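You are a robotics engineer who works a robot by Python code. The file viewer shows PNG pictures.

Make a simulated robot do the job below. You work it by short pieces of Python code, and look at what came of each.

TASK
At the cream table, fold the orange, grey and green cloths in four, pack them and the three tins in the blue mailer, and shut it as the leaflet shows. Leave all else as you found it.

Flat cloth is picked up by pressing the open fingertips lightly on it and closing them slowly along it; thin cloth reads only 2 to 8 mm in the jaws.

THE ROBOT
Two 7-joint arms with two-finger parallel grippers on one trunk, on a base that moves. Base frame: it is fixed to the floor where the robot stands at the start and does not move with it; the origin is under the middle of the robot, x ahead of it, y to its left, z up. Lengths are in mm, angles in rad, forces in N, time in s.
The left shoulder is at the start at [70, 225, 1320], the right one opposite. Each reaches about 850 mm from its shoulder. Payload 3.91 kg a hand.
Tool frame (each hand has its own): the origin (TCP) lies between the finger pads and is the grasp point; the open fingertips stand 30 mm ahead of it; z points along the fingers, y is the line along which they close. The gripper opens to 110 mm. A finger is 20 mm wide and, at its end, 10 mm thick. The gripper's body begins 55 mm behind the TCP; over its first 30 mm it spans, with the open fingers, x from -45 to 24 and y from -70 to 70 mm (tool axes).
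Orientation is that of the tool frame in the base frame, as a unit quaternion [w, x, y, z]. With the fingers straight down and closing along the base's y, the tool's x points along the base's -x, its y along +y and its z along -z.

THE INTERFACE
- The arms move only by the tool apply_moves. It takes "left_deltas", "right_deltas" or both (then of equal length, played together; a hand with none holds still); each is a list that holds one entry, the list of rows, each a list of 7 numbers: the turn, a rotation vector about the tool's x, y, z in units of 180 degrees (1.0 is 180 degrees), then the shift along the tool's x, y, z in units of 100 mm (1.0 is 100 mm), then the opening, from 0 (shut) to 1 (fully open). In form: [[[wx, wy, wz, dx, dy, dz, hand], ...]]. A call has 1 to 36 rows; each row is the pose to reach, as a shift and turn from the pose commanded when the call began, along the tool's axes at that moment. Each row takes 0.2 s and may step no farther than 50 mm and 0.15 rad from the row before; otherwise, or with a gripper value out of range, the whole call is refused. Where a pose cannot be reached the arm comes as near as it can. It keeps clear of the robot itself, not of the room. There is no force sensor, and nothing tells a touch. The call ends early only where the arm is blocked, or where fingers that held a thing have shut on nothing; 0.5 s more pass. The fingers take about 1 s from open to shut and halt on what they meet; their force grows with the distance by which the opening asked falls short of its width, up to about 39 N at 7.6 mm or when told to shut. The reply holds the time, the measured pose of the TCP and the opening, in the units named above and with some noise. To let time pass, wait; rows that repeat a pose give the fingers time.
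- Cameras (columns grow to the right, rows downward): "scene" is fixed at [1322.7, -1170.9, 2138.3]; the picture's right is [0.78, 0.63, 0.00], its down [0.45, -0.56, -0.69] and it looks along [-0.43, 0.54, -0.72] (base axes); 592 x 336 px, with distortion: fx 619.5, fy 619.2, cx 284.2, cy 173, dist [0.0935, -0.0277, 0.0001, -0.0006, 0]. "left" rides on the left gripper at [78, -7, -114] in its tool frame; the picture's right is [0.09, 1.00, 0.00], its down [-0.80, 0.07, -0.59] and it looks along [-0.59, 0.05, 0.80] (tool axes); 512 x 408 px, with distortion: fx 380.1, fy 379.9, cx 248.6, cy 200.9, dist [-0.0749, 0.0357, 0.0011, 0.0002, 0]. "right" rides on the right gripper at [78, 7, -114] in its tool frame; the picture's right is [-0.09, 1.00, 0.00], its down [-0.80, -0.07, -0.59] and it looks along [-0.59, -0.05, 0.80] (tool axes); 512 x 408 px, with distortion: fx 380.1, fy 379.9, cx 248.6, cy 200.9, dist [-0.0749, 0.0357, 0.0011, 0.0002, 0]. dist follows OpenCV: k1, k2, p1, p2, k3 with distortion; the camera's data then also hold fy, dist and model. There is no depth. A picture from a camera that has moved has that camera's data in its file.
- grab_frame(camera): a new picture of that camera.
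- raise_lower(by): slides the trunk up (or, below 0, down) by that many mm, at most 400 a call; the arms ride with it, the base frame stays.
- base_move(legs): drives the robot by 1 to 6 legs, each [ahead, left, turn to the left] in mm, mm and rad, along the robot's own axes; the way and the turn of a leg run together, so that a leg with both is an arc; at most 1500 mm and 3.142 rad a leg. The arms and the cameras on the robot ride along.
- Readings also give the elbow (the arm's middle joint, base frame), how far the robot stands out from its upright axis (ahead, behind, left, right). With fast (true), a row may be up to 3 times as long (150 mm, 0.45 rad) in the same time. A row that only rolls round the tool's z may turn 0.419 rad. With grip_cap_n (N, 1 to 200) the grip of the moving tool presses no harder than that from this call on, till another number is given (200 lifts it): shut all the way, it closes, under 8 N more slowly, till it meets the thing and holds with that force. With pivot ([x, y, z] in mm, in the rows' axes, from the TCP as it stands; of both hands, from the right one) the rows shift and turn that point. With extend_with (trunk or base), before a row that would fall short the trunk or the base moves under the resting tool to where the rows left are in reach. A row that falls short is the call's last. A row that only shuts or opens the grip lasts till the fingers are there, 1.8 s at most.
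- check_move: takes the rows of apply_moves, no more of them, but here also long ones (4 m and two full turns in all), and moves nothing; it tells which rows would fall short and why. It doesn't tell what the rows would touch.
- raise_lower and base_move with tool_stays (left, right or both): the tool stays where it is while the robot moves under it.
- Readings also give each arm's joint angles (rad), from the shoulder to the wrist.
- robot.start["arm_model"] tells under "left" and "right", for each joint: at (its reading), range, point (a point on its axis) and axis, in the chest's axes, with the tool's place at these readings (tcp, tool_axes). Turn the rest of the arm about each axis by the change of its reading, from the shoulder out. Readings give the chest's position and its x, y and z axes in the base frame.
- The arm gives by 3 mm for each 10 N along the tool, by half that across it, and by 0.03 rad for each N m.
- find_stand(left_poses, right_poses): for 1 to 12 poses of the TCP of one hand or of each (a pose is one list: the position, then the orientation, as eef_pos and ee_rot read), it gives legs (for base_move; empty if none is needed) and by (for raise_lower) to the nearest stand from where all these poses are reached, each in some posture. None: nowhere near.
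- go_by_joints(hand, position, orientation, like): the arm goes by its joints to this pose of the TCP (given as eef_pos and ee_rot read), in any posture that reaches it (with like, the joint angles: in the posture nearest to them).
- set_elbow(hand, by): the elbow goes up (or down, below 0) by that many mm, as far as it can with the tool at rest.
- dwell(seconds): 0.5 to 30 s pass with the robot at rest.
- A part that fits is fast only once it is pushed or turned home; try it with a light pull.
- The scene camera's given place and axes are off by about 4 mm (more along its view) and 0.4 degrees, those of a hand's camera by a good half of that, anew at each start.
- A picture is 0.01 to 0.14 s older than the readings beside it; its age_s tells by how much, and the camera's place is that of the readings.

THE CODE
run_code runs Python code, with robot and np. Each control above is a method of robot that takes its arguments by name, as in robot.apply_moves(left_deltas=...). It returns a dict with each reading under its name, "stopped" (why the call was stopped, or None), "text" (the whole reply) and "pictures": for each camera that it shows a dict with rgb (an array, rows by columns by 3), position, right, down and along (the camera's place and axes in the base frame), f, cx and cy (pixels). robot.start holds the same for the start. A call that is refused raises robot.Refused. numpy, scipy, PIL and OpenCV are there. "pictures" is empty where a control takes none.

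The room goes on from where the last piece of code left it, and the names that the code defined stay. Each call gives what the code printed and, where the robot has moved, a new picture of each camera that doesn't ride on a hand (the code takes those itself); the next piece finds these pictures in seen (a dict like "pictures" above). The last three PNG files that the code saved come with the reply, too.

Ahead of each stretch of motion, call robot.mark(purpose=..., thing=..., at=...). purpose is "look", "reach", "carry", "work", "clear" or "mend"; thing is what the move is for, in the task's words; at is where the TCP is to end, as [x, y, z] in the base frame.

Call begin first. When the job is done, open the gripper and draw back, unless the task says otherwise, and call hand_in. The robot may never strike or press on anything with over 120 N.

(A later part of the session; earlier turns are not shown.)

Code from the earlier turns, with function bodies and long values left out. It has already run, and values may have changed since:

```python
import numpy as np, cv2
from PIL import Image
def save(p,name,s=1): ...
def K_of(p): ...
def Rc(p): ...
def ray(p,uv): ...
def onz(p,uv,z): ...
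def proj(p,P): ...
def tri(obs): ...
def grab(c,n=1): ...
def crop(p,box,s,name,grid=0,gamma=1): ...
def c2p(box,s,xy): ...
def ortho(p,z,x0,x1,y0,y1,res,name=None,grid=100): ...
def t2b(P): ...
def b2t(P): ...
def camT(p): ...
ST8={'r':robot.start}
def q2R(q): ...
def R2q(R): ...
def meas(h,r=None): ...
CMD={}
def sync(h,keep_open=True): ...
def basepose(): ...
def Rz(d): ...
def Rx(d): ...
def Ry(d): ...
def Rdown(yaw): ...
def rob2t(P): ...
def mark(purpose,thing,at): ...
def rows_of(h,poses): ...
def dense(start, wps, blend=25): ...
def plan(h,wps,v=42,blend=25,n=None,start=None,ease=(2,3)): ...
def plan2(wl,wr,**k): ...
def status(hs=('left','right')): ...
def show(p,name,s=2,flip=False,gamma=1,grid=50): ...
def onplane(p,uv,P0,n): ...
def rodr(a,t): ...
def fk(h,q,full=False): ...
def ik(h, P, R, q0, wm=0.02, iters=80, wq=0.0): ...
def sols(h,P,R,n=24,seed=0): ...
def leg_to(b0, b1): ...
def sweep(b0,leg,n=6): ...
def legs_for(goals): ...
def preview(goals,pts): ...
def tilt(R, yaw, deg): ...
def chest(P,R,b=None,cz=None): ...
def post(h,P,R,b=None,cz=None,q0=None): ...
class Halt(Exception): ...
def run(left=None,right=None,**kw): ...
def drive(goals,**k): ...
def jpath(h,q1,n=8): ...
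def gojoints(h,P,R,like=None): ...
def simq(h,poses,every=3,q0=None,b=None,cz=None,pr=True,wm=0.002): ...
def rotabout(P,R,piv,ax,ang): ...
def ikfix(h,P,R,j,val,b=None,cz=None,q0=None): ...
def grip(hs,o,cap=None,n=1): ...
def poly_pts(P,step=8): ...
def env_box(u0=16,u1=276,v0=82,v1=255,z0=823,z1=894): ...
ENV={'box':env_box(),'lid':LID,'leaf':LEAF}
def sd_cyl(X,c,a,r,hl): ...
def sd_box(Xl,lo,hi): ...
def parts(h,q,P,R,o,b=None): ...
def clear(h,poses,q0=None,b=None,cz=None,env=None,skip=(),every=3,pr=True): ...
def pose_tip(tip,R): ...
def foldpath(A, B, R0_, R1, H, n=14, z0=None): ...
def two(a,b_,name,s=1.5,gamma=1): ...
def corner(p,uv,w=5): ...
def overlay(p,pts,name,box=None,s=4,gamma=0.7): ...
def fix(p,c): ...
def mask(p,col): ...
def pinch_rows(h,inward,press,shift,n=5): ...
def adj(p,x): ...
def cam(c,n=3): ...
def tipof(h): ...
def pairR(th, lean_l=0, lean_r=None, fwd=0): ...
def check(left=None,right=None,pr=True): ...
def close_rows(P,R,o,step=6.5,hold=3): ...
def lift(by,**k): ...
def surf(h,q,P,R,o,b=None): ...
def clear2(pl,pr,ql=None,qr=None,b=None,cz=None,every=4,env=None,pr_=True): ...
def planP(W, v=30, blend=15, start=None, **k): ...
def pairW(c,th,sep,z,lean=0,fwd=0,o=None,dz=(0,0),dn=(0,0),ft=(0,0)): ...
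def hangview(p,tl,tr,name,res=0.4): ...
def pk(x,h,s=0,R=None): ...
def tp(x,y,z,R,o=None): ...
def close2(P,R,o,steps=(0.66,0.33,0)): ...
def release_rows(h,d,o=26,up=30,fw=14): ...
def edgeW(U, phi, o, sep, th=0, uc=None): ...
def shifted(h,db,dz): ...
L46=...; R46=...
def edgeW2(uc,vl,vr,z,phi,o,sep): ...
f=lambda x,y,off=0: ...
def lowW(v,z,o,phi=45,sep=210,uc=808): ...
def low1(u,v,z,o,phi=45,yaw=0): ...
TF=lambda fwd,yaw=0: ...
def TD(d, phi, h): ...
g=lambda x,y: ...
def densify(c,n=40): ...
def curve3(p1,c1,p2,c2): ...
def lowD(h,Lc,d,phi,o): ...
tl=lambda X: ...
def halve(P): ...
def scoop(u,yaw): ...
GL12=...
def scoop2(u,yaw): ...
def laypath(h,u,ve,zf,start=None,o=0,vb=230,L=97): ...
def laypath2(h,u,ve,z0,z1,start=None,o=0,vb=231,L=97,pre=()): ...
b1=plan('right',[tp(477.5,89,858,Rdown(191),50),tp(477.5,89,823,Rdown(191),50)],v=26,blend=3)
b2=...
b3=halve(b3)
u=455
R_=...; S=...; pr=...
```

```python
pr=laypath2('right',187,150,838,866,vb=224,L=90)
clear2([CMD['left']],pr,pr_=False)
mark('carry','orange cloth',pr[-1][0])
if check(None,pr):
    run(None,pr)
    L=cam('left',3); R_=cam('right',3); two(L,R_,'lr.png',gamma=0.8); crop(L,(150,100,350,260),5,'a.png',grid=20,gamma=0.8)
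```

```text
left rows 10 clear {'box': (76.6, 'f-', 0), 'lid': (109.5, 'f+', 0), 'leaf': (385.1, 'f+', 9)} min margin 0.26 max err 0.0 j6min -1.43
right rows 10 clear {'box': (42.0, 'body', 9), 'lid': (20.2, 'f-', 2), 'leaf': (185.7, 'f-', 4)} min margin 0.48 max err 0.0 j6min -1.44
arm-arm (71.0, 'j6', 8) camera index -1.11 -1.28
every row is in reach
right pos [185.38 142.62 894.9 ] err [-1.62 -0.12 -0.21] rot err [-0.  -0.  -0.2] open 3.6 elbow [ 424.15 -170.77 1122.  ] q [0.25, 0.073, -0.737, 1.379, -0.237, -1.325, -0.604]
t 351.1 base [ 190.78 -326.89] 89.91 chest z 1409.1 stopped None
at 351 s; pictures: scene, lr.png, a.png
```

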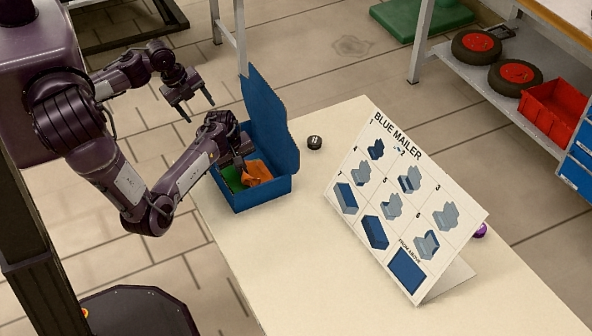

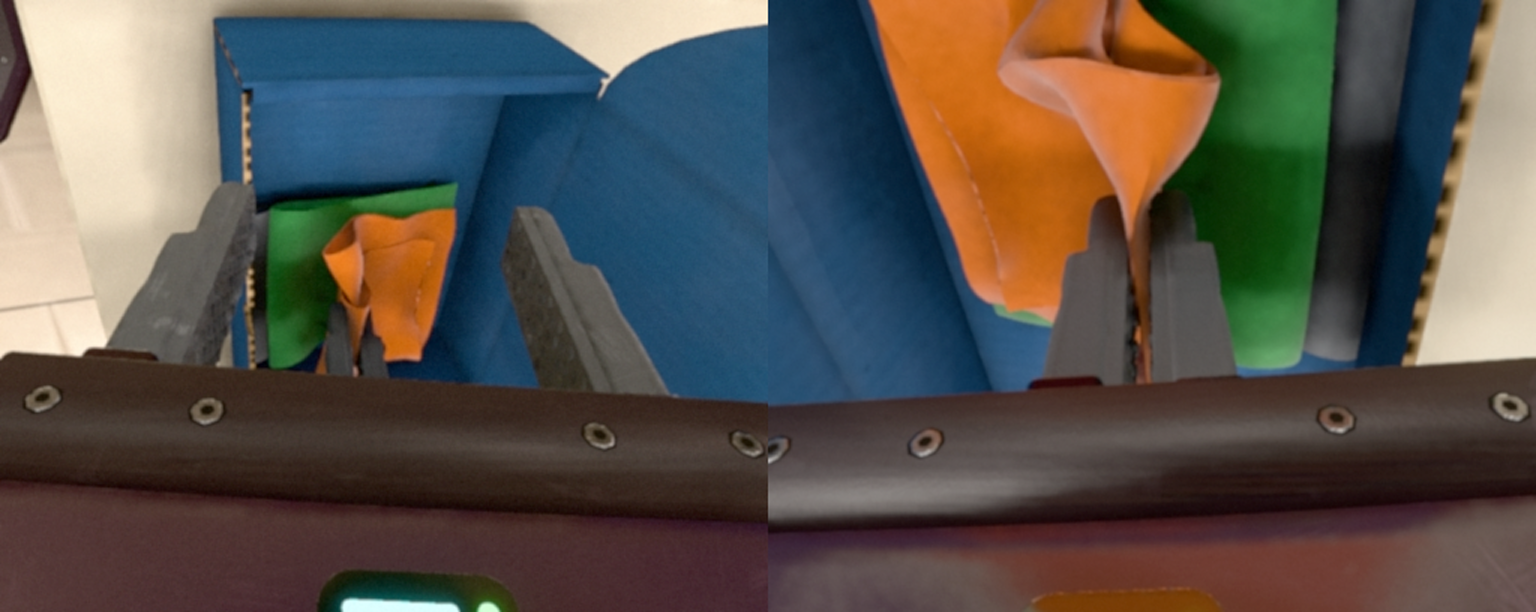

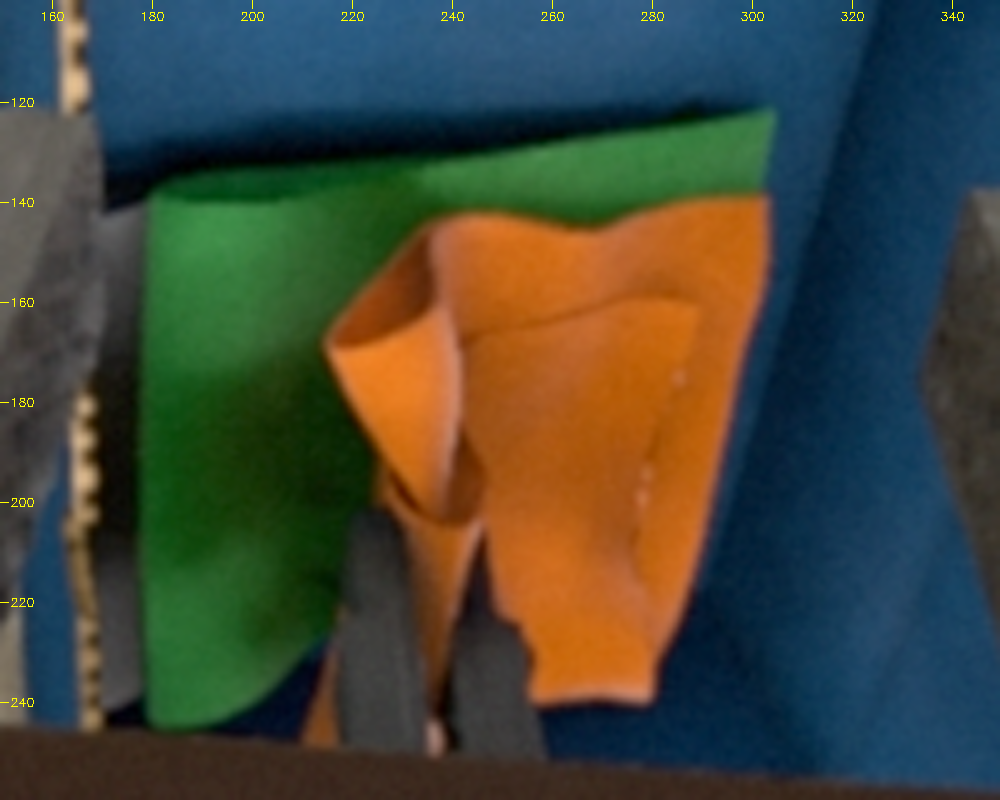

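```python
b1=[tp(186,146,861,TF(14,180),0),tp(186,146,861,TF(14,180),26)]
b2=plan('right',[tp(186,132,895,TF(12,180),28),tp(205,122,950,TF(18,180),44),tp(255,105,985,TF(24,180),80)],v=34,blend=20,start=b1[-1])
clear2([CMD['left']],b1+b2,pr_=False)
mark('clear','orange cloth',b2[-1][0])
if check(None,b1+b2):
    run(None,b1+b2)
    L=cam('left',4); R_=cam('right',4); two(L,R_,'lr.png',gamma=0.8); crop(L,(150,100,350,260),5,'a.png',grid=20,gamma=0.8); S=cam('scene',4); crop(S,(190,90,330,230),6,'b.png',grid=20,gamma=0.8)
```

```text
left rows 9 clear {'box': (76.6, 'f-', 0), 'lid': (109.5, 'f+', 0), 'leaf': (385.1, 'f+', 8)} min margin 0.26 max err 0.0 j6min -1.43
right rows 9 clear {'box': (22.6, 'f+', 3), 'lid': (78.9, 'body', 1), 'leaf': (205.9, 'f-', 1)} min margin 0.48 max err 0.0 j6min -1.51
arm-arm (71.0, 'j6', 0) camera index -1.11 -1.35
every row is in reach
right pos [ 253.66   92.32 1012.9 ] err [-1.34 -0.48  0.49] rot err [-0.1 -0.2  0. ] open 80.1 elbow [ 504.38 -234.44 1123.  ] q [0.037, 0.344, -0.66, 2.021, -0.284, -1.51, -0.56]
t 354.1 base [ 190.78 -326.89] 89.91 chest z 1409.1 stopped None
at 354 s; pictures: scene, lr.png, a.png, b.png
```

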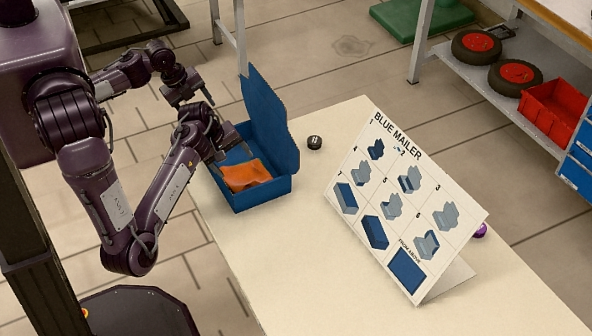

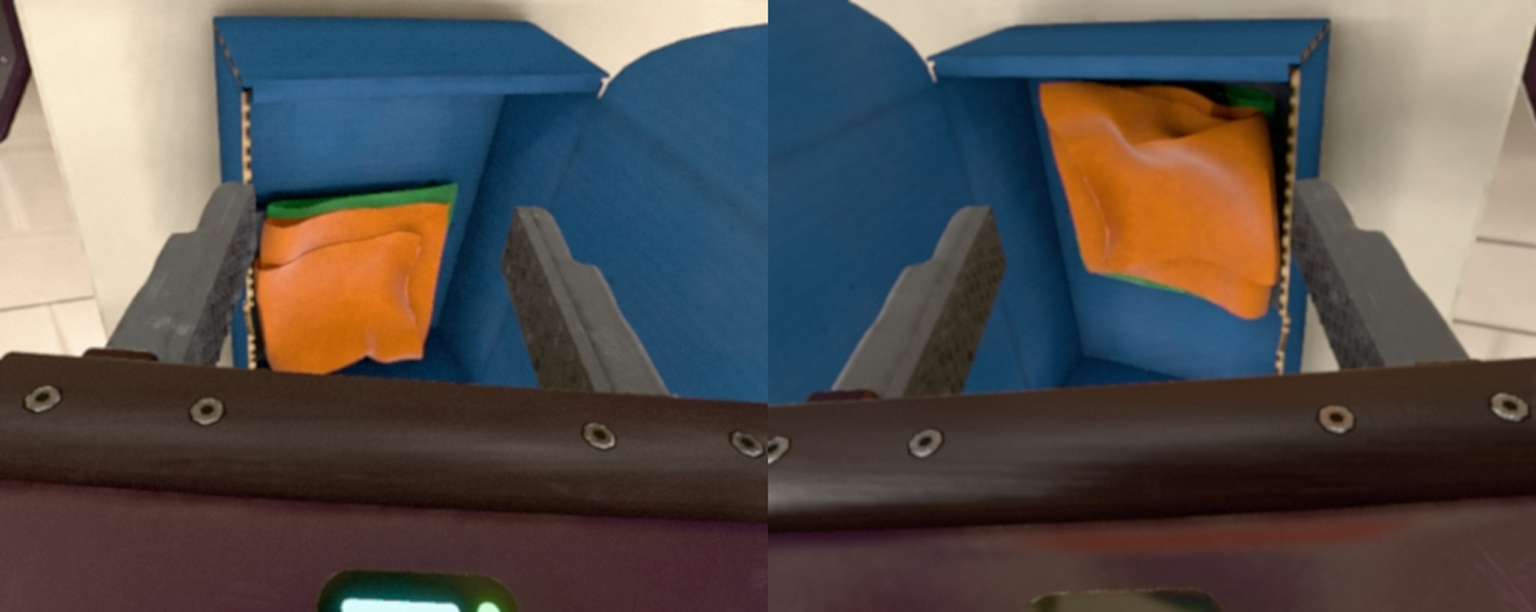

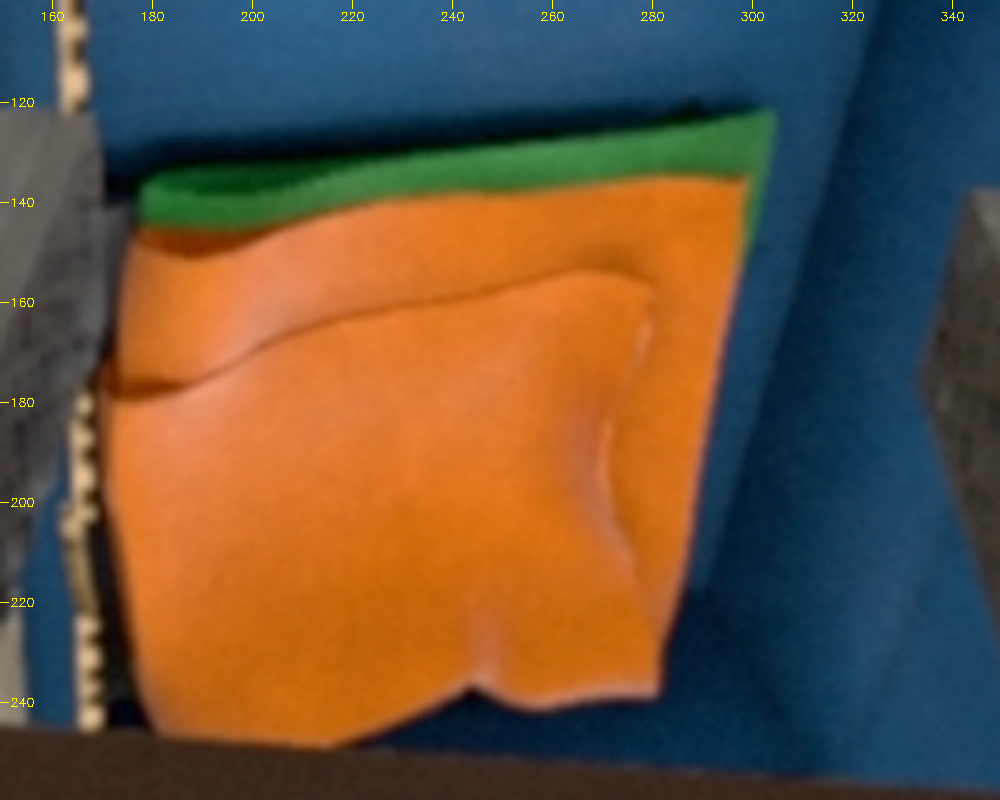

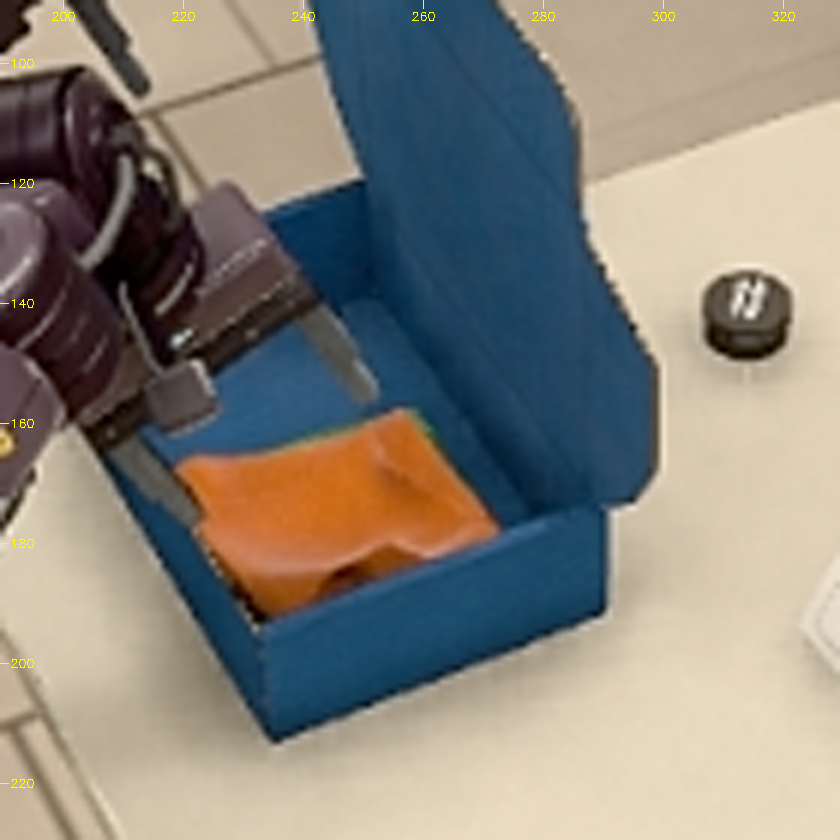

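```python
crop(R_,(160,30,370,230),5,'a.png',grid=20,gamma=0.9)
for nm,a_,b_ in (('far left',(299,135),g(1088,270)),('outer corner',(280,158),g(1106,262)),('far right',(281,238),g(1041,85)),('outer fold end',(171,178),g(1274,283)),('inner fold end',(177,146),g(1262,315)),('puff',(244,236),g(1118,125))):
    print(nm,*tri([(L,a_),(R_,b_)]))
print('front right (R+S)',*tri([(R_,g(1268,115)),(S,(235,192))]))
for nm,p,uv in (('L front-left top',L,f(245,87)),('L rear-left outer top',L,f(607,76)),('L left wall inner top front',L,f(254,98)),('L left wall inner top rear',L,f(596,92)),('R front-right top',R_,g(1297,65)),('R rear-right outer top',R_,g(929,63)),('R inner top front',R_,g(1288,81)),('R inner top rear',R_,g(938,78))):
    print(nm,np.round(onz(p,uv,896),1))
for nm,p,uv in (('L foot front',L,f(215,18)),('L foot rear',L,f(526,23)),('R foot front',R_,g(1330,19)),('R foot rear',R_,g(1020,26))):
    print(nm,np.round(onz(p,uv,821),1))
BXL,BXR=L,R_
```

```text
far left [125.5  219.56 841.97] [0.3 0.3]
outer corner [142.39 197.98 852.73] [0.1 0.1]
far right [254.16 217.31 863.12] [1.6 1.6]
outer fold end [148.23  92.37 853.75] [0.4 0.4]
inner fold end [119.37  99.23 847.3 ] [0.1 0.1]
puff [236.41 170.97 864.7 ] [1.2 1.2]
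front right (R+S) [249.13  95.79 874.47] [1.3 1.3]
L front-left top [ 19.9  78.7 896. ]
L rear-left outer top [ 17.5 252.3 896. ]
L left wall inner top front [ 24.4  82.2 896. ]
L left wall inner top rear [ 25.6 249.5 896. ]
R front-right top [275.6  79.6 896. ]
R rear-right outer top [273.9 255.2 896. ]
R inner top front [269.7  82.6 896. ]
R inner top rear [266.7 252.1 896. ]
L foot front [ 20.   79.9 821. ]
L foot rear [ 19.2 253.6 821. ]
R foot front [277.6  79.4 821. ]
R foot rear [275.3 252.  821. ]
at 354 s; pictures: a.png
```

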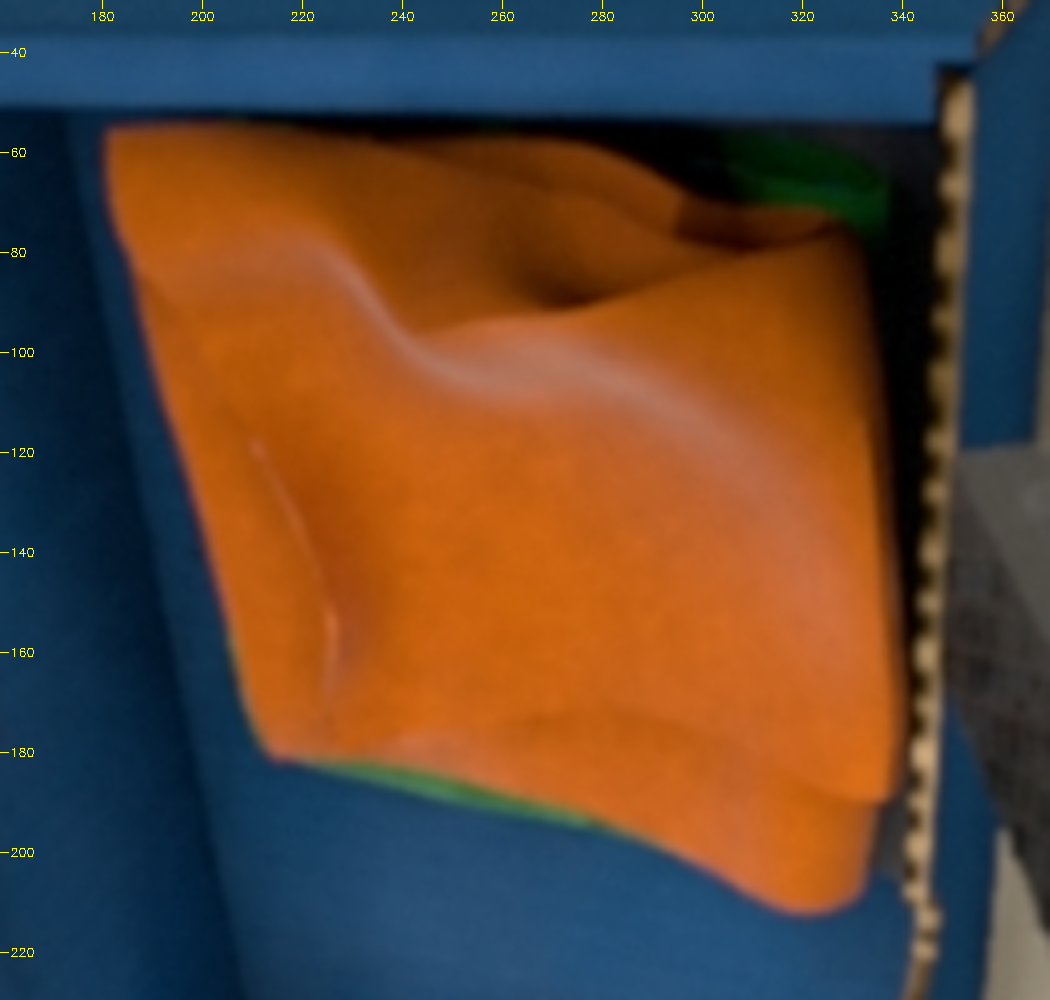

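```python
print(ST8['r']['text'][:1500])
ims=[]
for nm in ('GL11','GL12','GL13','GL14','GR10','GR11','L46','R46','L45','L0','GR3','GR4','GR5'):
    p=globals()[nm]; print(nm,np.round(p['position']),np.round(p['along'],2))
def floor_view(p,z=0,box=(-900,2400,500,2400),res=5):
    a=ortho(p,z,*box,res,None,grid=200); return a
Image.fromarray(np.vstack([np.hstack([floor_view(L46),floor_view(GL12)]),np.hstack([floor_view(R46),floor_view(S)])])).save('f.png')
```

```text
time_s: 354.1
left_eef_pos: [302.5, -292.7, 1012.4]
left_ee_rot: [0.106, 0.193, 0.96, 0.17]
left_opening: 70.7
left_joint angles: [-0.339, -0.143, -0.023, 2.149, -0.03, -1.431, -1.564]
left_elbow: [119.0, -679.0, 1123.0]
right_eef_pos: [519.6, -387.1, 1012.9]
right_ee_rot: [-0.202, 0.957, -0.205, 0.045]
right_opening: 80.1
right_joint angles: [0.037, 0.344, -0.66, 2.021, -0.284, -1.51, -0.56]
right_elbow: [614.0, -788.0, 1123.0]
right joints allow a turn about the tool's z of: [4.887, -3.316]
trunk travel left (down, up): [-904.0, 36.0]
robot x, y, heading: [290.1, -743.5, 1.146]
stands out: [480.0, 260.0, 290.0, 390.0]
chest position: [289.5, -742.3, 1409.1]
chest axes: [[0.4138, 0.9104, -0.0023], [-0.9104, 0.4138, 0.0001], [0.001, 0.002, 1.0]]
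GL11 [ 877. -117.  931.] [ 0.59  0.6  -0.53]
GL12 [ 875. -110.  922.] [ 0.59  0.6  -0.53]
GL13 [ 872. -101. 1092.] [ 0.59  0.31 -0.74]
GL14 [ 872. -101. 1092.] [ 0.59  0.31 -0.74]
GR10 [1244. -115.  933.] [-0.59  0.61 -0.53]
GR11 [1242. -108.  925.] [-0.59  0.61 -0.53]
L46 [624. -90. 905.] [ 0.59  0.61 -0.53]
R46 [989. -87. 909.] [-0.59  0.6  -0.54]
L45 [ 572.  181. 1059.] [ 0.26 -0.46 -0.85]
L0 [ 946. -110.  923.] [ 0.59  0.6  -0.53]
GR3 [1366.   96. 1005.] [-0.87  0.12 -0.48]
GR4 [1309.  180.  923.] [-0.93 -0.02 -0.36]
GR5 [1453.   25.  998.] [-0.99 -0.11 -0.11]
at 354 s; pictures: f.png
```

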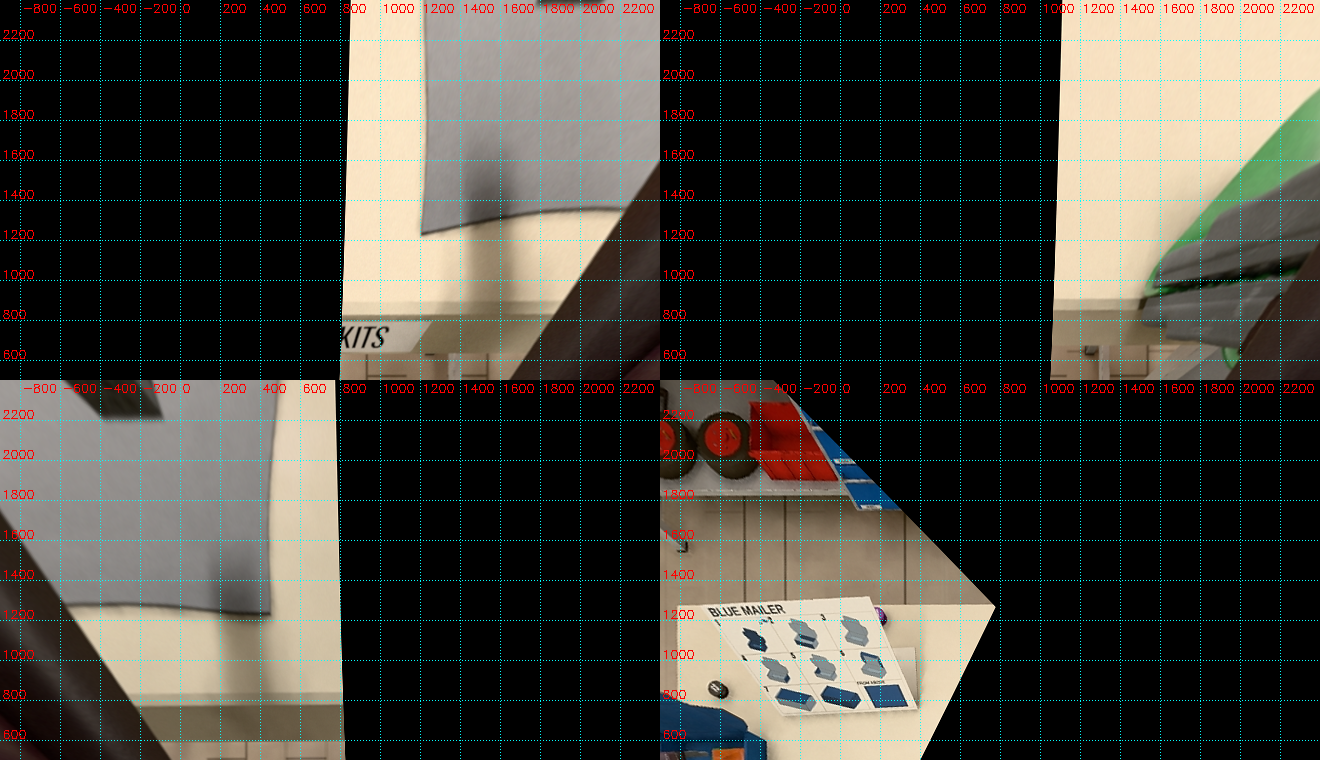

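```python
Image.fromarray(ortho(S,0,-2000,400,-800,1900,3,None,grid=200)).save('f.png')
for uv in ((95,123),(217,44),(412,83),(402,42),(37,98)): print(uv,np.round(onz(S,uv,0)))
print('black top',onz(S,(314,141),850),onz(S,(314,141),845))
preview([(-400,-300,82),(-520,200,45),(-390,540,0)],[np.array([440,-170]),np.array([92,-380])])
```

```text
(95, 123) [-1239.   -75.     0.]
(217, 44) [-1598.   746.     0.]
(412, 83) [-775. 1555.    0.]
(402, 42) [-1119.  1724.     0.]
(37, 98) [-1566.  -289.     0.]
black top [148.7  399.76 850.  ] [144.2  402.45 845.  ]
leg [-14.87 591.68  -0.14]
   [  43. -328.] 88 [array([229., 106.]), array([ 426., -250.])]
   [-105. -324.] 86 [array([ 96., 103.]), array([ 280., -259.])]
   [-253. -314.] 84 [array([-38., 105.]), array([ 135., -263.])]
   [-400. -300.] 82 [array([-170.,  112.]), array([ -11., -262.])]
leg [400.85 336.3   -0.65]
   [-460. -184.] 73 [array([-167.,  186.]), array([ -70., -209.])]
   [-501.  -60.] 63 [array([-152.,  258.]), array([-120., -147.])]
   [-521.   69.] 54 [array([-126.,  327.]), array([-159.,  -78.])]
   [-520.  200.] 45 [array([-89., 391.]), array([-186.,   -4.])]
leg [256.77 271.29  -0.79]
   [-513.  293.] 34 [array([-53., 396.]), array([-226.,   28.])]
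   [-489.  383.] 22 [array([-17., 394.]), array([-258.,   67.])]
   [-447.  466.] 11 [array([ 18., 385.]), array([-283.,  112.])]
   [-390.  540.] 0 [array([ 50., 370.]), array([-298.,  160.])]
at 354 s; pictures: f.png
```

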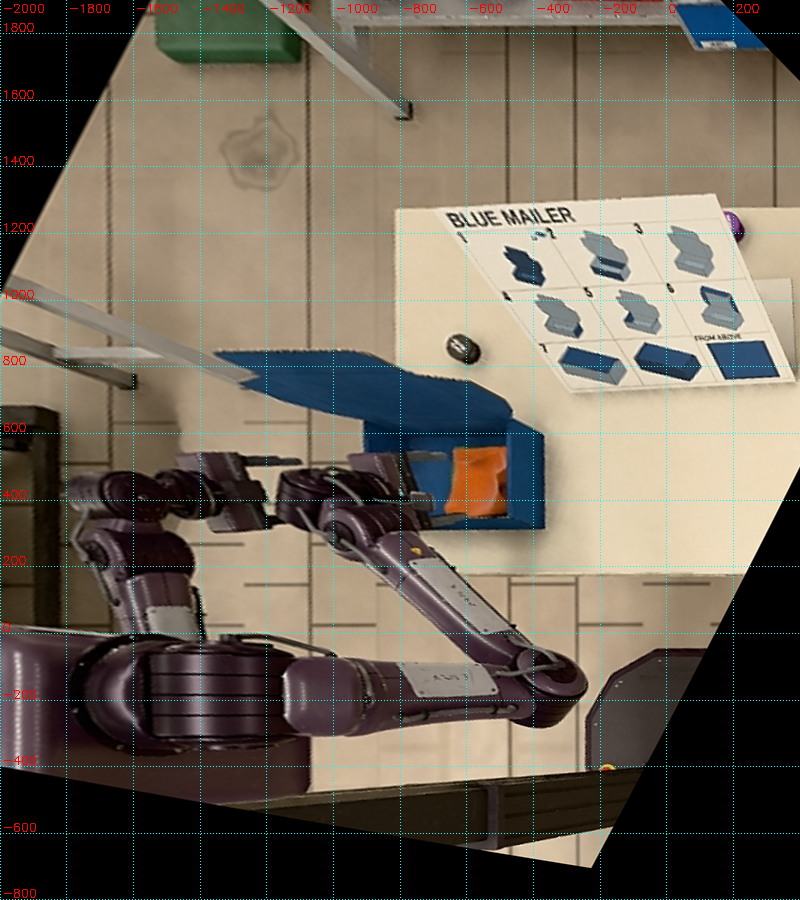

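```python
def ride(h,b):
    b0=basepose(); P,R,o=CMD[h]; a=b[2]-np.degrees(b0[2]); M=Rz(a)
    return [M@(P-[b0[0],b0[1],0])+[b[0],b[1],0],M@R,o]
TH_=lambda d,phi,h: TD(d,phi,h)
for b in ((-390,540,0),(-400,480,0)):
    st=ride('right',b); print(b,np.round(st[0]))
    W=[tp(140,401,900,TD(0,3,'right'),70),tp(146,401,826,TD(0,0,'right'),70),tp(140,401,900,TD(0,0,'right'),44),tp(-130,385,925,TD(0,5,'right'),44),tp(-155,270,925,TD(0,5,'right'),44),tp(-120,170,925,TD(0,5,'right'),44),tp(85,185,925,TD(0,3,'right'),44),tp(85,190,830,TD(0,0,'right'),44)]
    pr=plan('right',W,v=40,blend=20,start=st)
    clear('right',pr,b=b,every=4)
```

```text
(-390, 540, 0) [  30.  476. 1012.]
   0 [  41.  469. 1004.] [-0.    0.28 -0.56  1.97 -0.31 -1.5  -0.64] e 0.0 m 0.51
   4 [139. 402. 918.] [ 0.28 -0.01 -0.13  1.29 -0.43 -1.52 -1.01] e 0.0 m 0.39
   8 [ 94. 398. 934.] [ 0.14 -0.05 -0.08  1.5  -0.49 -1.64 -1.  ] e 0.0 m 0.36
   12 [-62. 389. 948.] [-0.4   0.04 -0.12  2.06 -0.52 -1.6  -0.93] e 0.0 m 0.41
   16 [-152.  296.  955.] [-0.75 -0.19  0.29  2.3  -0.67 -1.42 -1.24] e 0.0 m 0.21
   20 [-92. 172. 955.] [-0.22 -0.36  0.79  2.07 -0.55 -1.62 -1.87] e 0.0 m 0.05
   24 [ 65. 184. 955.] [ 0.09 -0.03  0.47  1.64 -0.41 -1.67 -1.63] e 0.0 m 0.34
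   28 [ 85. 190. 860.] [ 0.16  0.1   0.31  1.25 -0.34 -1.43 -1.56] e 0.0 m 0.5
right rows 29 clear {'box': (27.0, 'body', 28), 'lid': (11.4, 'j6', 28), 'leaf': (120.8, 'body', 6)} min margin 0.0 max err 48.9 j6min -1.67
(-400, 480, 0) [  20.  416. 1012.]
   0 [  32.  415. 1004.] [ 0.02  0.27 -0.58  1.96 -0.31 -1.5  -0.63] e 0.0 m 0.5
   4 [140. 401. 910.] [ 0.38 -0.06 -0.27  1.13 -0.38 -1.47 -0.92] e 0.0 m 0.34
   8 [ 87. 398. 935.] [ 0.19 -0.07 -0.23  1.43 -0.45 -1.63 -0.89] e 0.0 m 0.33
   12 [-68. 389. 949.] [-0.3   0.1  -0.35  1.99 -0.45 -1.63 -0.76] e 0.0 m 0.38
   16 [-153.  292.  955.] [-0.73  0.11 -0.02  2.28 -0.52 -1.44 -0.96] e 0.0 m 0.23
   20 [-89. 172. 955.] [-0.35 -0.3   0.55  2.11 -0.62 -1.59 -1.57] e 0.0 m 0.1
   24 [ 66. 184. 955.] [ 0.07 -0.04  0.32  1.65 -0.47 -1.67 -1.43] e 0.0 m 0.34
   28 [ 85. 190. 860.] [ 0.16  0.08  0.17  1.26 -0.4  -1.43 -1.36] e 0.0 m 0.49
right rows 29 clear {'box': (27.0, 'body', 28), 'lid': (4.7, 'j6', 28), 'leaf': (120.7, 'body', 5)} min margin 0.03 max err 0.0 j6min -1.67
at 354 s; pictures: none, as the robot has not moved
```

```python
def RL(yaw,lean): return tilt(Rdown(yaw),yaw,lean)   # leans about the closing axis, wrist toward the camera's side
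b=(-400,490,0); st=ride('right',b)
W=[tp(135,401,905,RL(55,8),70),tp(146,401,826,RL(55,8),70),tp(140,401,905,RL(55,8),44),tp(-120,390,925,RL(75,8),44),tp(-150,280,925,RL(90,8),44),tp(-110,185,925,RL(90,8),44),tp(82,190,925,RL(90,8),44),tp(82,203,900,RL(90,8),44),tp(82,203,830,RL(90,8),44)]
pr=plan('right',W,v=40,blend=20,start=st); clear('right',pr,b=b,every=3)
sl=ride('left',b); print(np.round(sl[0])); clear2([sl],pr,b=b,pr_=False)
```

```text
0 [  28.  424. 1007.] [ 0.01  0.29 -0.6   1.98 -0.28 -1.5  -0.59] e 0.0 m 0.51
   3 [ 87. 409. 966.] [ 0.08  0.01 -0.32  1.66 -0.24 -1.52 -0.64] e 0.0 m 0.41
   6 [138. 398. 898.] [ 0.28 -0.12 -0.13  1.2  -0.18 -1.4  -0.63] e 0.0 m 0.29
   9 [118. 397. 936.] [ 0.2  -0.13 -0.12  1.4  -0.23 -1.53 -0.62] e 0.0 m 0.28
   12 [  2. 391. 945.] [-0.17 -0.11 -0.14  1.83 -0.33 -1.6  -0.7 ] e 0.0 m 0.29
   15 [-114.  384.  954.] [-0.55 -0.04 -0.17  2.15 -0.4  -1.56 -0.78] e 0.0 m 0.36
   18 [-147.  274.  955.] [-0.61 -0.4   0.32  2.24 -0.46 -1.6  -1.6 ] e 9.5 m 0.0
   21 [-89. 181. 955.] [-0.26 -0.34  0.55  2.06 -0.14 -1.75 -2.05] e 0.0 m 0.06
   24 [ 28. 184. 955.] [ 0.03 -0.14  0.41  1.73 -0.06 -1.77 -1.92] e 0.0 m 0.24
   27 [ 82. 199. 893.] [ 0.17 -0.08  0.36  1.38 -0.04 -1.57 -1.87] e 0.0 m 0.32
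   29 [ 82. 199. 860.] [ 0.19 -0.07  0.36  1.27 -0.05 -1.47 -1.87] e 0.0 m 0.34
right rows 30 clear {'box': (21.9, 'body', 29), 'lid': (10.6, 'j5', 28), 'leaf': (112.6, 'body', 7)} min margin 0.0 max err 16.2 j6min -1.77
[  15.  665. 1013.]
left rows 30 clear {'box': (402.4, 'f-', 0), 'lid': (372.2, 'body', 29), 'leaf': (308.8, 'f+', 0)} min margin 0.26 max err 0.0 j6min -1.43
right rows 30 clear {'box': (21.9, 'body', 29), 'lid': (10.6, 'j5', 28), 'leaf': (112.6, 'body', 7)} min margin 0.0 max err 16.2 j6min -1.77
arm-arm (145.3, 'j6', 0) camera index -1.11 -1.45
at 354 s; pictures: none, as the robot has not moved
```

```python
def blackpath(st):
    W=[tp(135,401,905,RL(80,0),70),tp(146,401,826,RL(80,0),70),tp(138,401,900,RL(80,0),44),tp(-110,388,912,TD(0,4,'right'),44),tp(-135,280,915,TD(0,4,'right'),44),tp(-100,165,920,TD(0,4,'right'),44),tp(82,138,920,RL(90,0),44),tp(82,136,830,RL(90,0),44)]
    return plan('right',W,v=40,blend=20,start=st)
for b in ((-400,490,0),(-410,450,0),(-410,410,0),(-400,450,-8)):
    print(b); pr=blackpath(ride('right',b)); clear('right',pr,b=b,pr=False)
```

```text
(-400, 490, 0)
right rows 28 clear {'box': (25.2, 'body', 27), 'lid': (34.1, 'body', 18), 'leaf': (114.4, 'body', 5)} min margin 0.09 max err 0.0 j6min -1.7
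(-410, 450, 0)
right rows 28 clear {'box': (25.2, 'body', 27), 'lid': (34.2, 'body', 18), 'leaf': (114.8, 'body', 5)} min margin 0.17 max err 0.0 j6min -1.7
(-410, 410, 0)
right rows 28 clear {'box': (25.2, 'body', 27), 'lid': (12.2, 'cam', 1), 'leaf': (114.9, 'body', 6)} min margin 0.22 max err 0.0 j6min -1.7
(-400, 450, -8)
right rows 28 clear {'box': (25.2, 'body', 27), 'lid': (17.3, 'cam', 2), 'leaf': (114.3, 'body', 6)} min margin 0.16 max err 0.0 j6min -1.69
at 354 s; pictures: none, as the robot has not moved
```

```python
def drive_clear(goals,n=8):
    b=basepose(); res=[]
    for l in legs_for(goals):
        for s in sweep(b,l,n):
            bb=(s[0],s[1],np.degrees(s[2])); best=(1e9,)
            for h in ('left','right'):
                P,R,o=ride(h,bb); F,_=parts(h,np.array(ST8['r'][h+'_joint angles']),P,R,o,bb)
                for en,X in ENV.items():
                    for pn,f_ in F.items():
                        d=f_(X).min()
                        if d<best[0]: best=(round(float(d)),h,pn,en)
            res.append((np.round(bb).tolist(),best))
        b=s
    m=min(res,key=lambda r:r[1][0]); print('closest',m); return res
G=[(-400,-300,82),(-540,230,48),(-410,470,0)]
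for r in drive_clear(G,5): print(r)
```

```text
closest ([72.0, -328.0, 88.0], (75, 'right', 'f+', 'box'))
([72.0, -328.0, 88.0], (75, 'right', 'f+', 'box'))
([-46.0, -326.0, 87.0], (75, 'right', 'f+', 'box'))
([-164.0, -321.0, 85.0], (104, 'right', 'f-', 'lid'))
([-282.0, -312.0, 84.0], (157, 'right', 'f-', 'lid'))
([-400.0, -300.0, 82.0], (245, 'right', 'f-', 'lid'))
([-453.0, -202.0, 75.0], (217, 'right', 'cam', 'lid'))
([-494.0, -99.0, 68.0], (190, 'right', 'cam', 'lid'))
([-522.0, 9.0, 62.0], (179, 'right', 'cam', 'lid'))
([-538.0, 119.0, 55.0], (187, 'right', 'cam', 'lid'))
([-540.0, 230.0, 48.0], (197, 'right', 'fore', 'lid'))
([-531.0, 285.0, 38.0], (182, 'right', 'cam', 'lid'))
([-513.0, 339.0, 29.0], (157, 'right', 'cam', 'lid'))
([-486.0, 388.0, 19.0], (131, 'right', 'cam', 'lid'))
([-451.0, 432.0, 10.0], (106, 'right', 'cam', 'lid'))
([-410.0, 470.0, 0.0], (75, 'right', 'cam', 'lid'))
at 354 s; pictures: none, as the robot has not moved
```

```python
mark('reach','black tin',ride('right',G[-1])[0])
drive(G)
L=cam('left',3); R_=cam('right',3); two(L,R_,'lr.png',gamma=0.8); S=cam('scene',4); show(S,'s.png',2)
```

```text
left pos [  14.29  642.01 1012.5 ] err [0. 0. 0.] rot err [0. 0. 0.] open 70.7 elbow [-413.65  649.52 1123.  ] q [-0.339, -0.143, -0.023, 2.15, -0.03, -1.431, -1.564]
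right pos [  18.57  404.85 1013.  ] err [0. 0. 0.] rot err [0. 0. 0.] open 80.1 elbow [-308.42  152.93 1123.  ] q [0.033, 0.344, -0.656, 2.023, -0.284, -1.506, -0.562]
t 363.2 base [-405.84  468.56] 0.18 chest z 1409.1 stopped None
at 363 s; pictures: scene, lr.png, s.png
```

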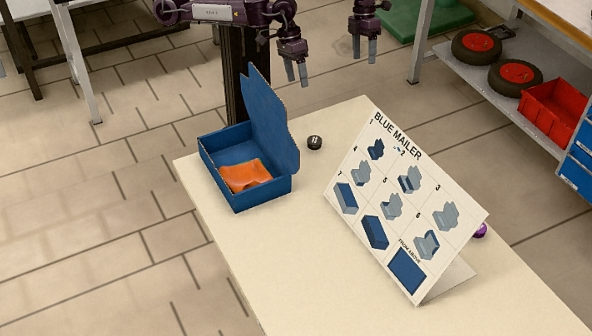

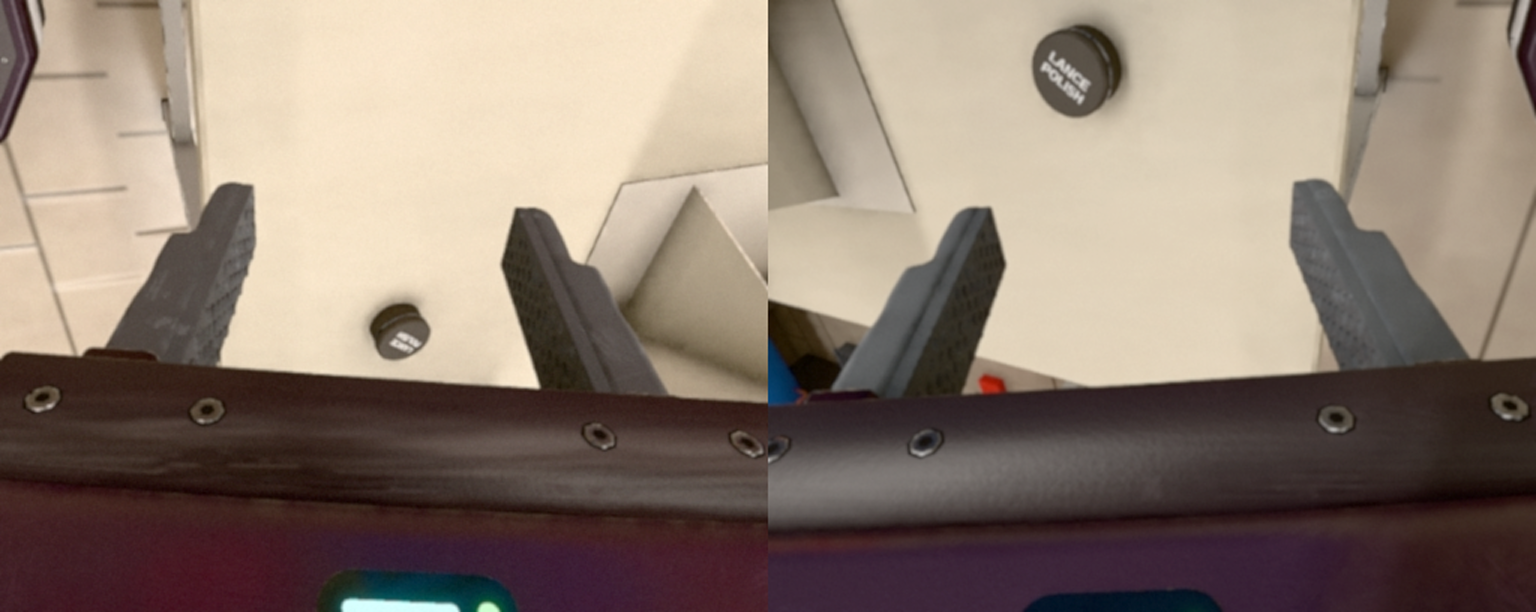

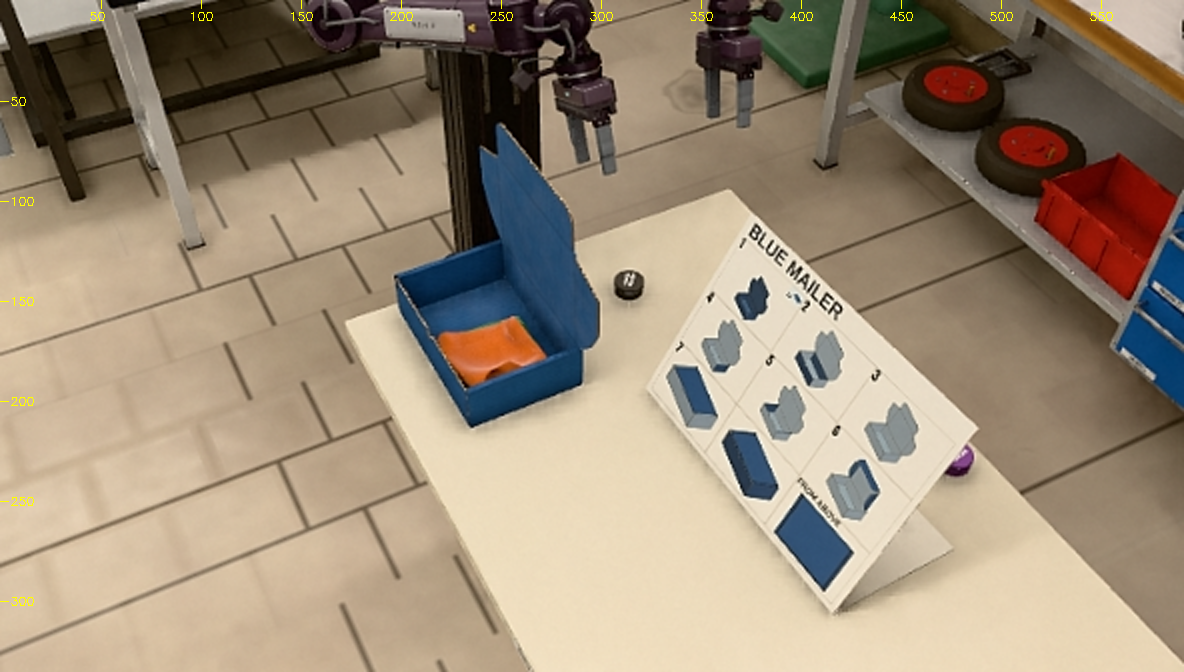

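```python
X,r=tri([(L,f(403,337)),(R_,g(1071,75)),(S,(314,141))]); print(X,r); print(tri([(L,f(403,337)),(R_,g(1071,75))]))
def circ(c,r,z,n=24): return np.array([[c[0]+r*np.cos(t),c[1]+r*np.sin(t),z] for t in np.linspace(0,2*np.pi,n,endpoint=False)])
pts=np.r_[circ(X,22.5,X[2]),circ(X,21.5,821,12)]
a=overlay(L,pts,None,(232,190,302,260),8,0.6); b_=overlay(R_,pts,None,(170,12,240,82),8,0.6); Image.fromarray(np.hstack([a,b_])).save('z.png')
```

```text
[139.53 405.31 840.27] [0.7 0.7 0.4]
(array([139.17, 405.56, 840.81]), array([0.6, 0.6]))
at 363 s; pictures: z.png
```

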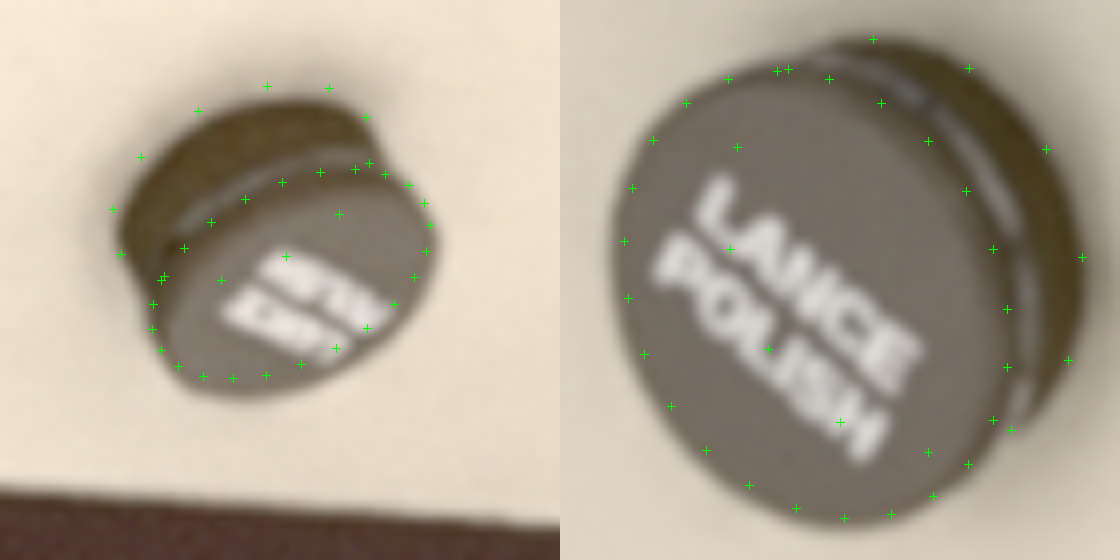

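```python
RB=RL(80,0)
pr=plan('right',[tp(130,405,905,RB,70),tp(139.5,405,870,RB,68),tp(139.5,405,825,RB,66)],v=36,blend=15)
clear2([CMD['left']],pr,pr_=False)
mark('reach','black tin',pr[-1][0])
if check(None,pr):
    run(None,pr); R1_=cam('right',2)
    grip(['right'],0,cap=16)
    R_=cam('right',2); two(R1_,R_,'lr.png',gamma=0.7)
```

```text
left rows 9 clear {'box': (379.8, 'f-', 0), 'lid': (348.9, 'body', 8), 'leaf': (297.3, 'f+', 8)} min margin 0.28 max err 0.0 j6min -1.43
right rows 9 clear {'box': (77.1, 'cam', 8), 'lid': (46.9, 'fore', 8), 'leaf': (117.8, 'body', 6)} min margin 0.3 max err 0.0 j6min -1.59
arm-arm (138.4, 'j6', 1) camera index -1.11 -1.32
every row is in reach
right pos [139.84 405.4  855.1 ] err [0.34 0.4  0.1 ] rot err [ 0.  -0.2 -0.1] open 65.3 elbow [-182.94  278.55 1151.  ] q [0.464, -0.098, -0.335, 0.864, -0.258, -1.319, -0.803]
t 365.7 base [-405.75  468.61] 0.18 chest z 1409.1 stopped None
right pos [139.65 405.09 855.2 ] err [0.15 0.09 0.2 ] rot err [-0.1  0.2 -0.1] open 45.2 elbow [-182.02  278.96 1152.  ] q [0.469, -0.099, -0.332, 0.857, -0.258, -1.325, -0.803]
t 367.3 base [-405.75  468.61] 0.18 chest z 1409.1 stopped None
at 367 s; pictures: scene, lr.png
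```

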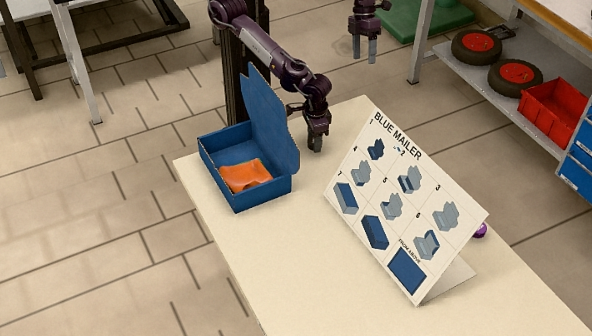

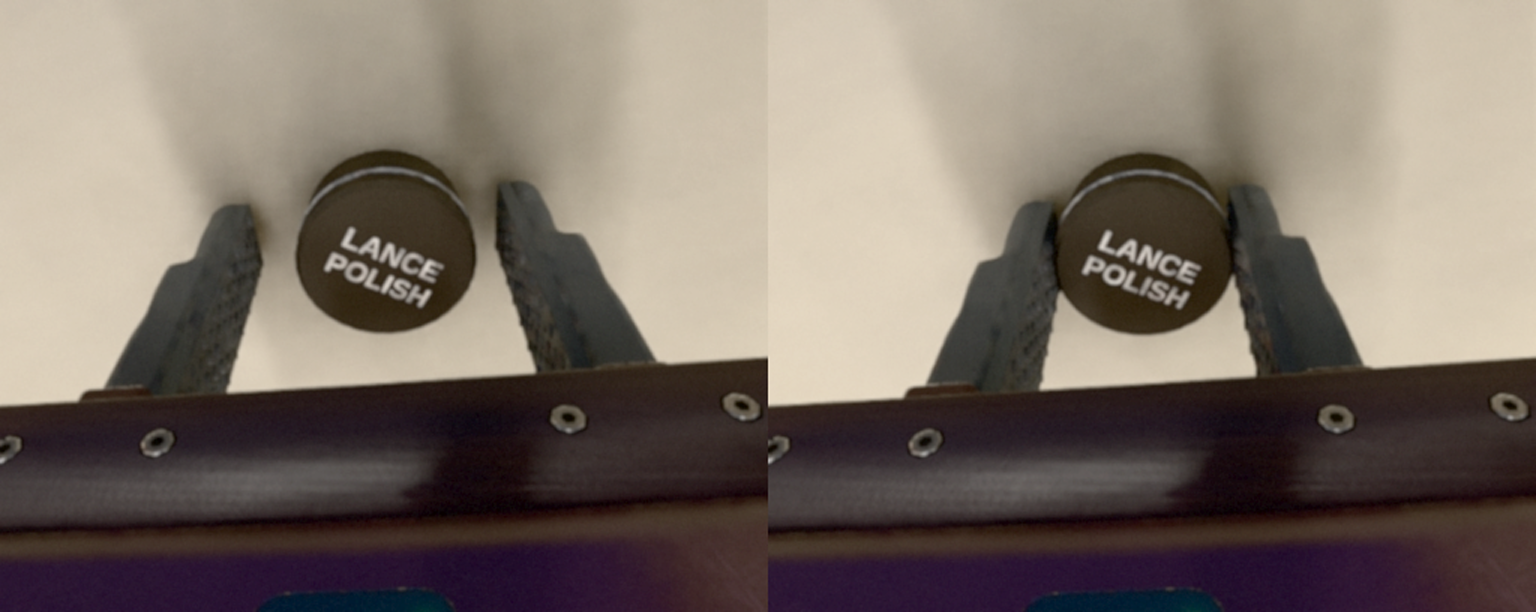

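```python
RP=Rdown(128)
W=[tp(132,403,900,RB,0),tp(-110,388,912,TD(0,4,'right'),0),tp(-135,280,915,TD(0,4,'right'),0),tp(-100,165,922,tilt(Rdown(100),0,4),0),tp(76,136,925,RP,0),tp(76,135,872,RP,0)]
pr=plan('right',W,v=40,blend=20)
clear2([CMD['left']],pr,every=4)
mark('carry','black tin',tp(76,135,829,RP)[0])
if check(None,pr):
    run(None,pr); R_=cam('right',3); show(R_,'r.png',2,gamma=0.7); S=cam('scene',3); crop(S,(170,70,330,230),5,'a.png',grid=20,gamma=0.8)
```

```text
0 [  14.  642. 1012.] [-0.32 -0.12 -0.04  2.13 -0.02 -1.43 -1.55] e 0.0 m 0.28
   4 [  14.  642. 1012.] [-0.32 -0.12 -0.04  2.13 -0.02 -1.43 -1.55] e 0.0 m 0.28
   8 [  14.  642. 1012.] [-0.32 -0.12 -0.04  2.13 -0.02 -1.43 -1.55] e 0.0 m 0.28
   12 [  14.  642. 1012.] [-0.32 -0.12 -0.04  2.13 -0.02 -1.43 -1.55] e 0.0 m 0.28
   16 [  14.  642. 1012.] [-0.32 -0.12 -0.04  2.13 -0.02 -1.43 -1.55] e 0.0 m 0.28
   20 [  14.  642. 1012.] [-0.32 -0.12 -0.04  2.13 -0.02 -1.43 -1.55] e 0.0 m 0.28
   21 [  14.  642. 1012.] [-0.32 -0.12 -0.04  2.13 -0.02 -1.43 -1.55] e 0.0 m 0.28
left rows 22 clear {'box': (379.8, 'f-', 0), 'lid': (348.9, 'body', 21), 'leaf': (297.3, 'f+', 21)} min margin 0.28 max err 0.0 j6min -1.43
   0 [138. 405. 870.] [ 0.46 -0.09 -0.31  0.91 -0.28 -1.36 -0.8 ] e 0.0 m 0.31
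   4 [ 41. 397. 934.] [ 0.07 -0.04 -0.3   1.58 -0.39 -1.64 -0.77] e 0.0 m 0.36
   8 [-110.  382.  942.] [-0.37  0.21 -0.43  2.06 -0.42 -1.58 -0.68] e 0.0 m 0.43
   12 [-123.  235.  948.] [-0.59 -0.14  0.22  2.19 -0.61 -1.51 -1.29] e 0.0 m 0.27
   16 [-19. 152. 953.] [-0.09 -0.18  0.52  1.87 -0.67 -1.7  -1.84] e 0.0 m 0.23
   20 [ 76. 135. 913.] [ 0.18  0.07  0.38  1.38 -0.66 -1.58 -1.95] e 0.0 m 0.43
   21 [ 76. 135. 902.] [ 0.18  0.08  0.35  1.35 -0.65 -1.54 -1.95] e 0.0 m 0.46
right rows 22 clear {'box': (29.9, 'f+', 17), 'lid': (38.3, 'body', 15), 'leaf': (119.7, 'body', 0)} min margin 0.11 max err 0.0 j6min -1.73
arm-arm (145.3, 'j6', 3) camera index -1.11 -1.41
every row is in reach
right pos [ 75.96 134.02 901.2 ] err [-0.04 -0.98 -0.8 ] rot err [-0.1  0.  -0.1] open 45.2 elbow [-138.44   28.79 1327.  ] q [1.197, 0.857, -1.833, 1.309, -0.983, -0.103, -0.206]
t 374.8 base [-405.75  468.61] 0.18 chest z 1409.2 stopped None
at 375 s; pictures: scene, r.png, a.png
```

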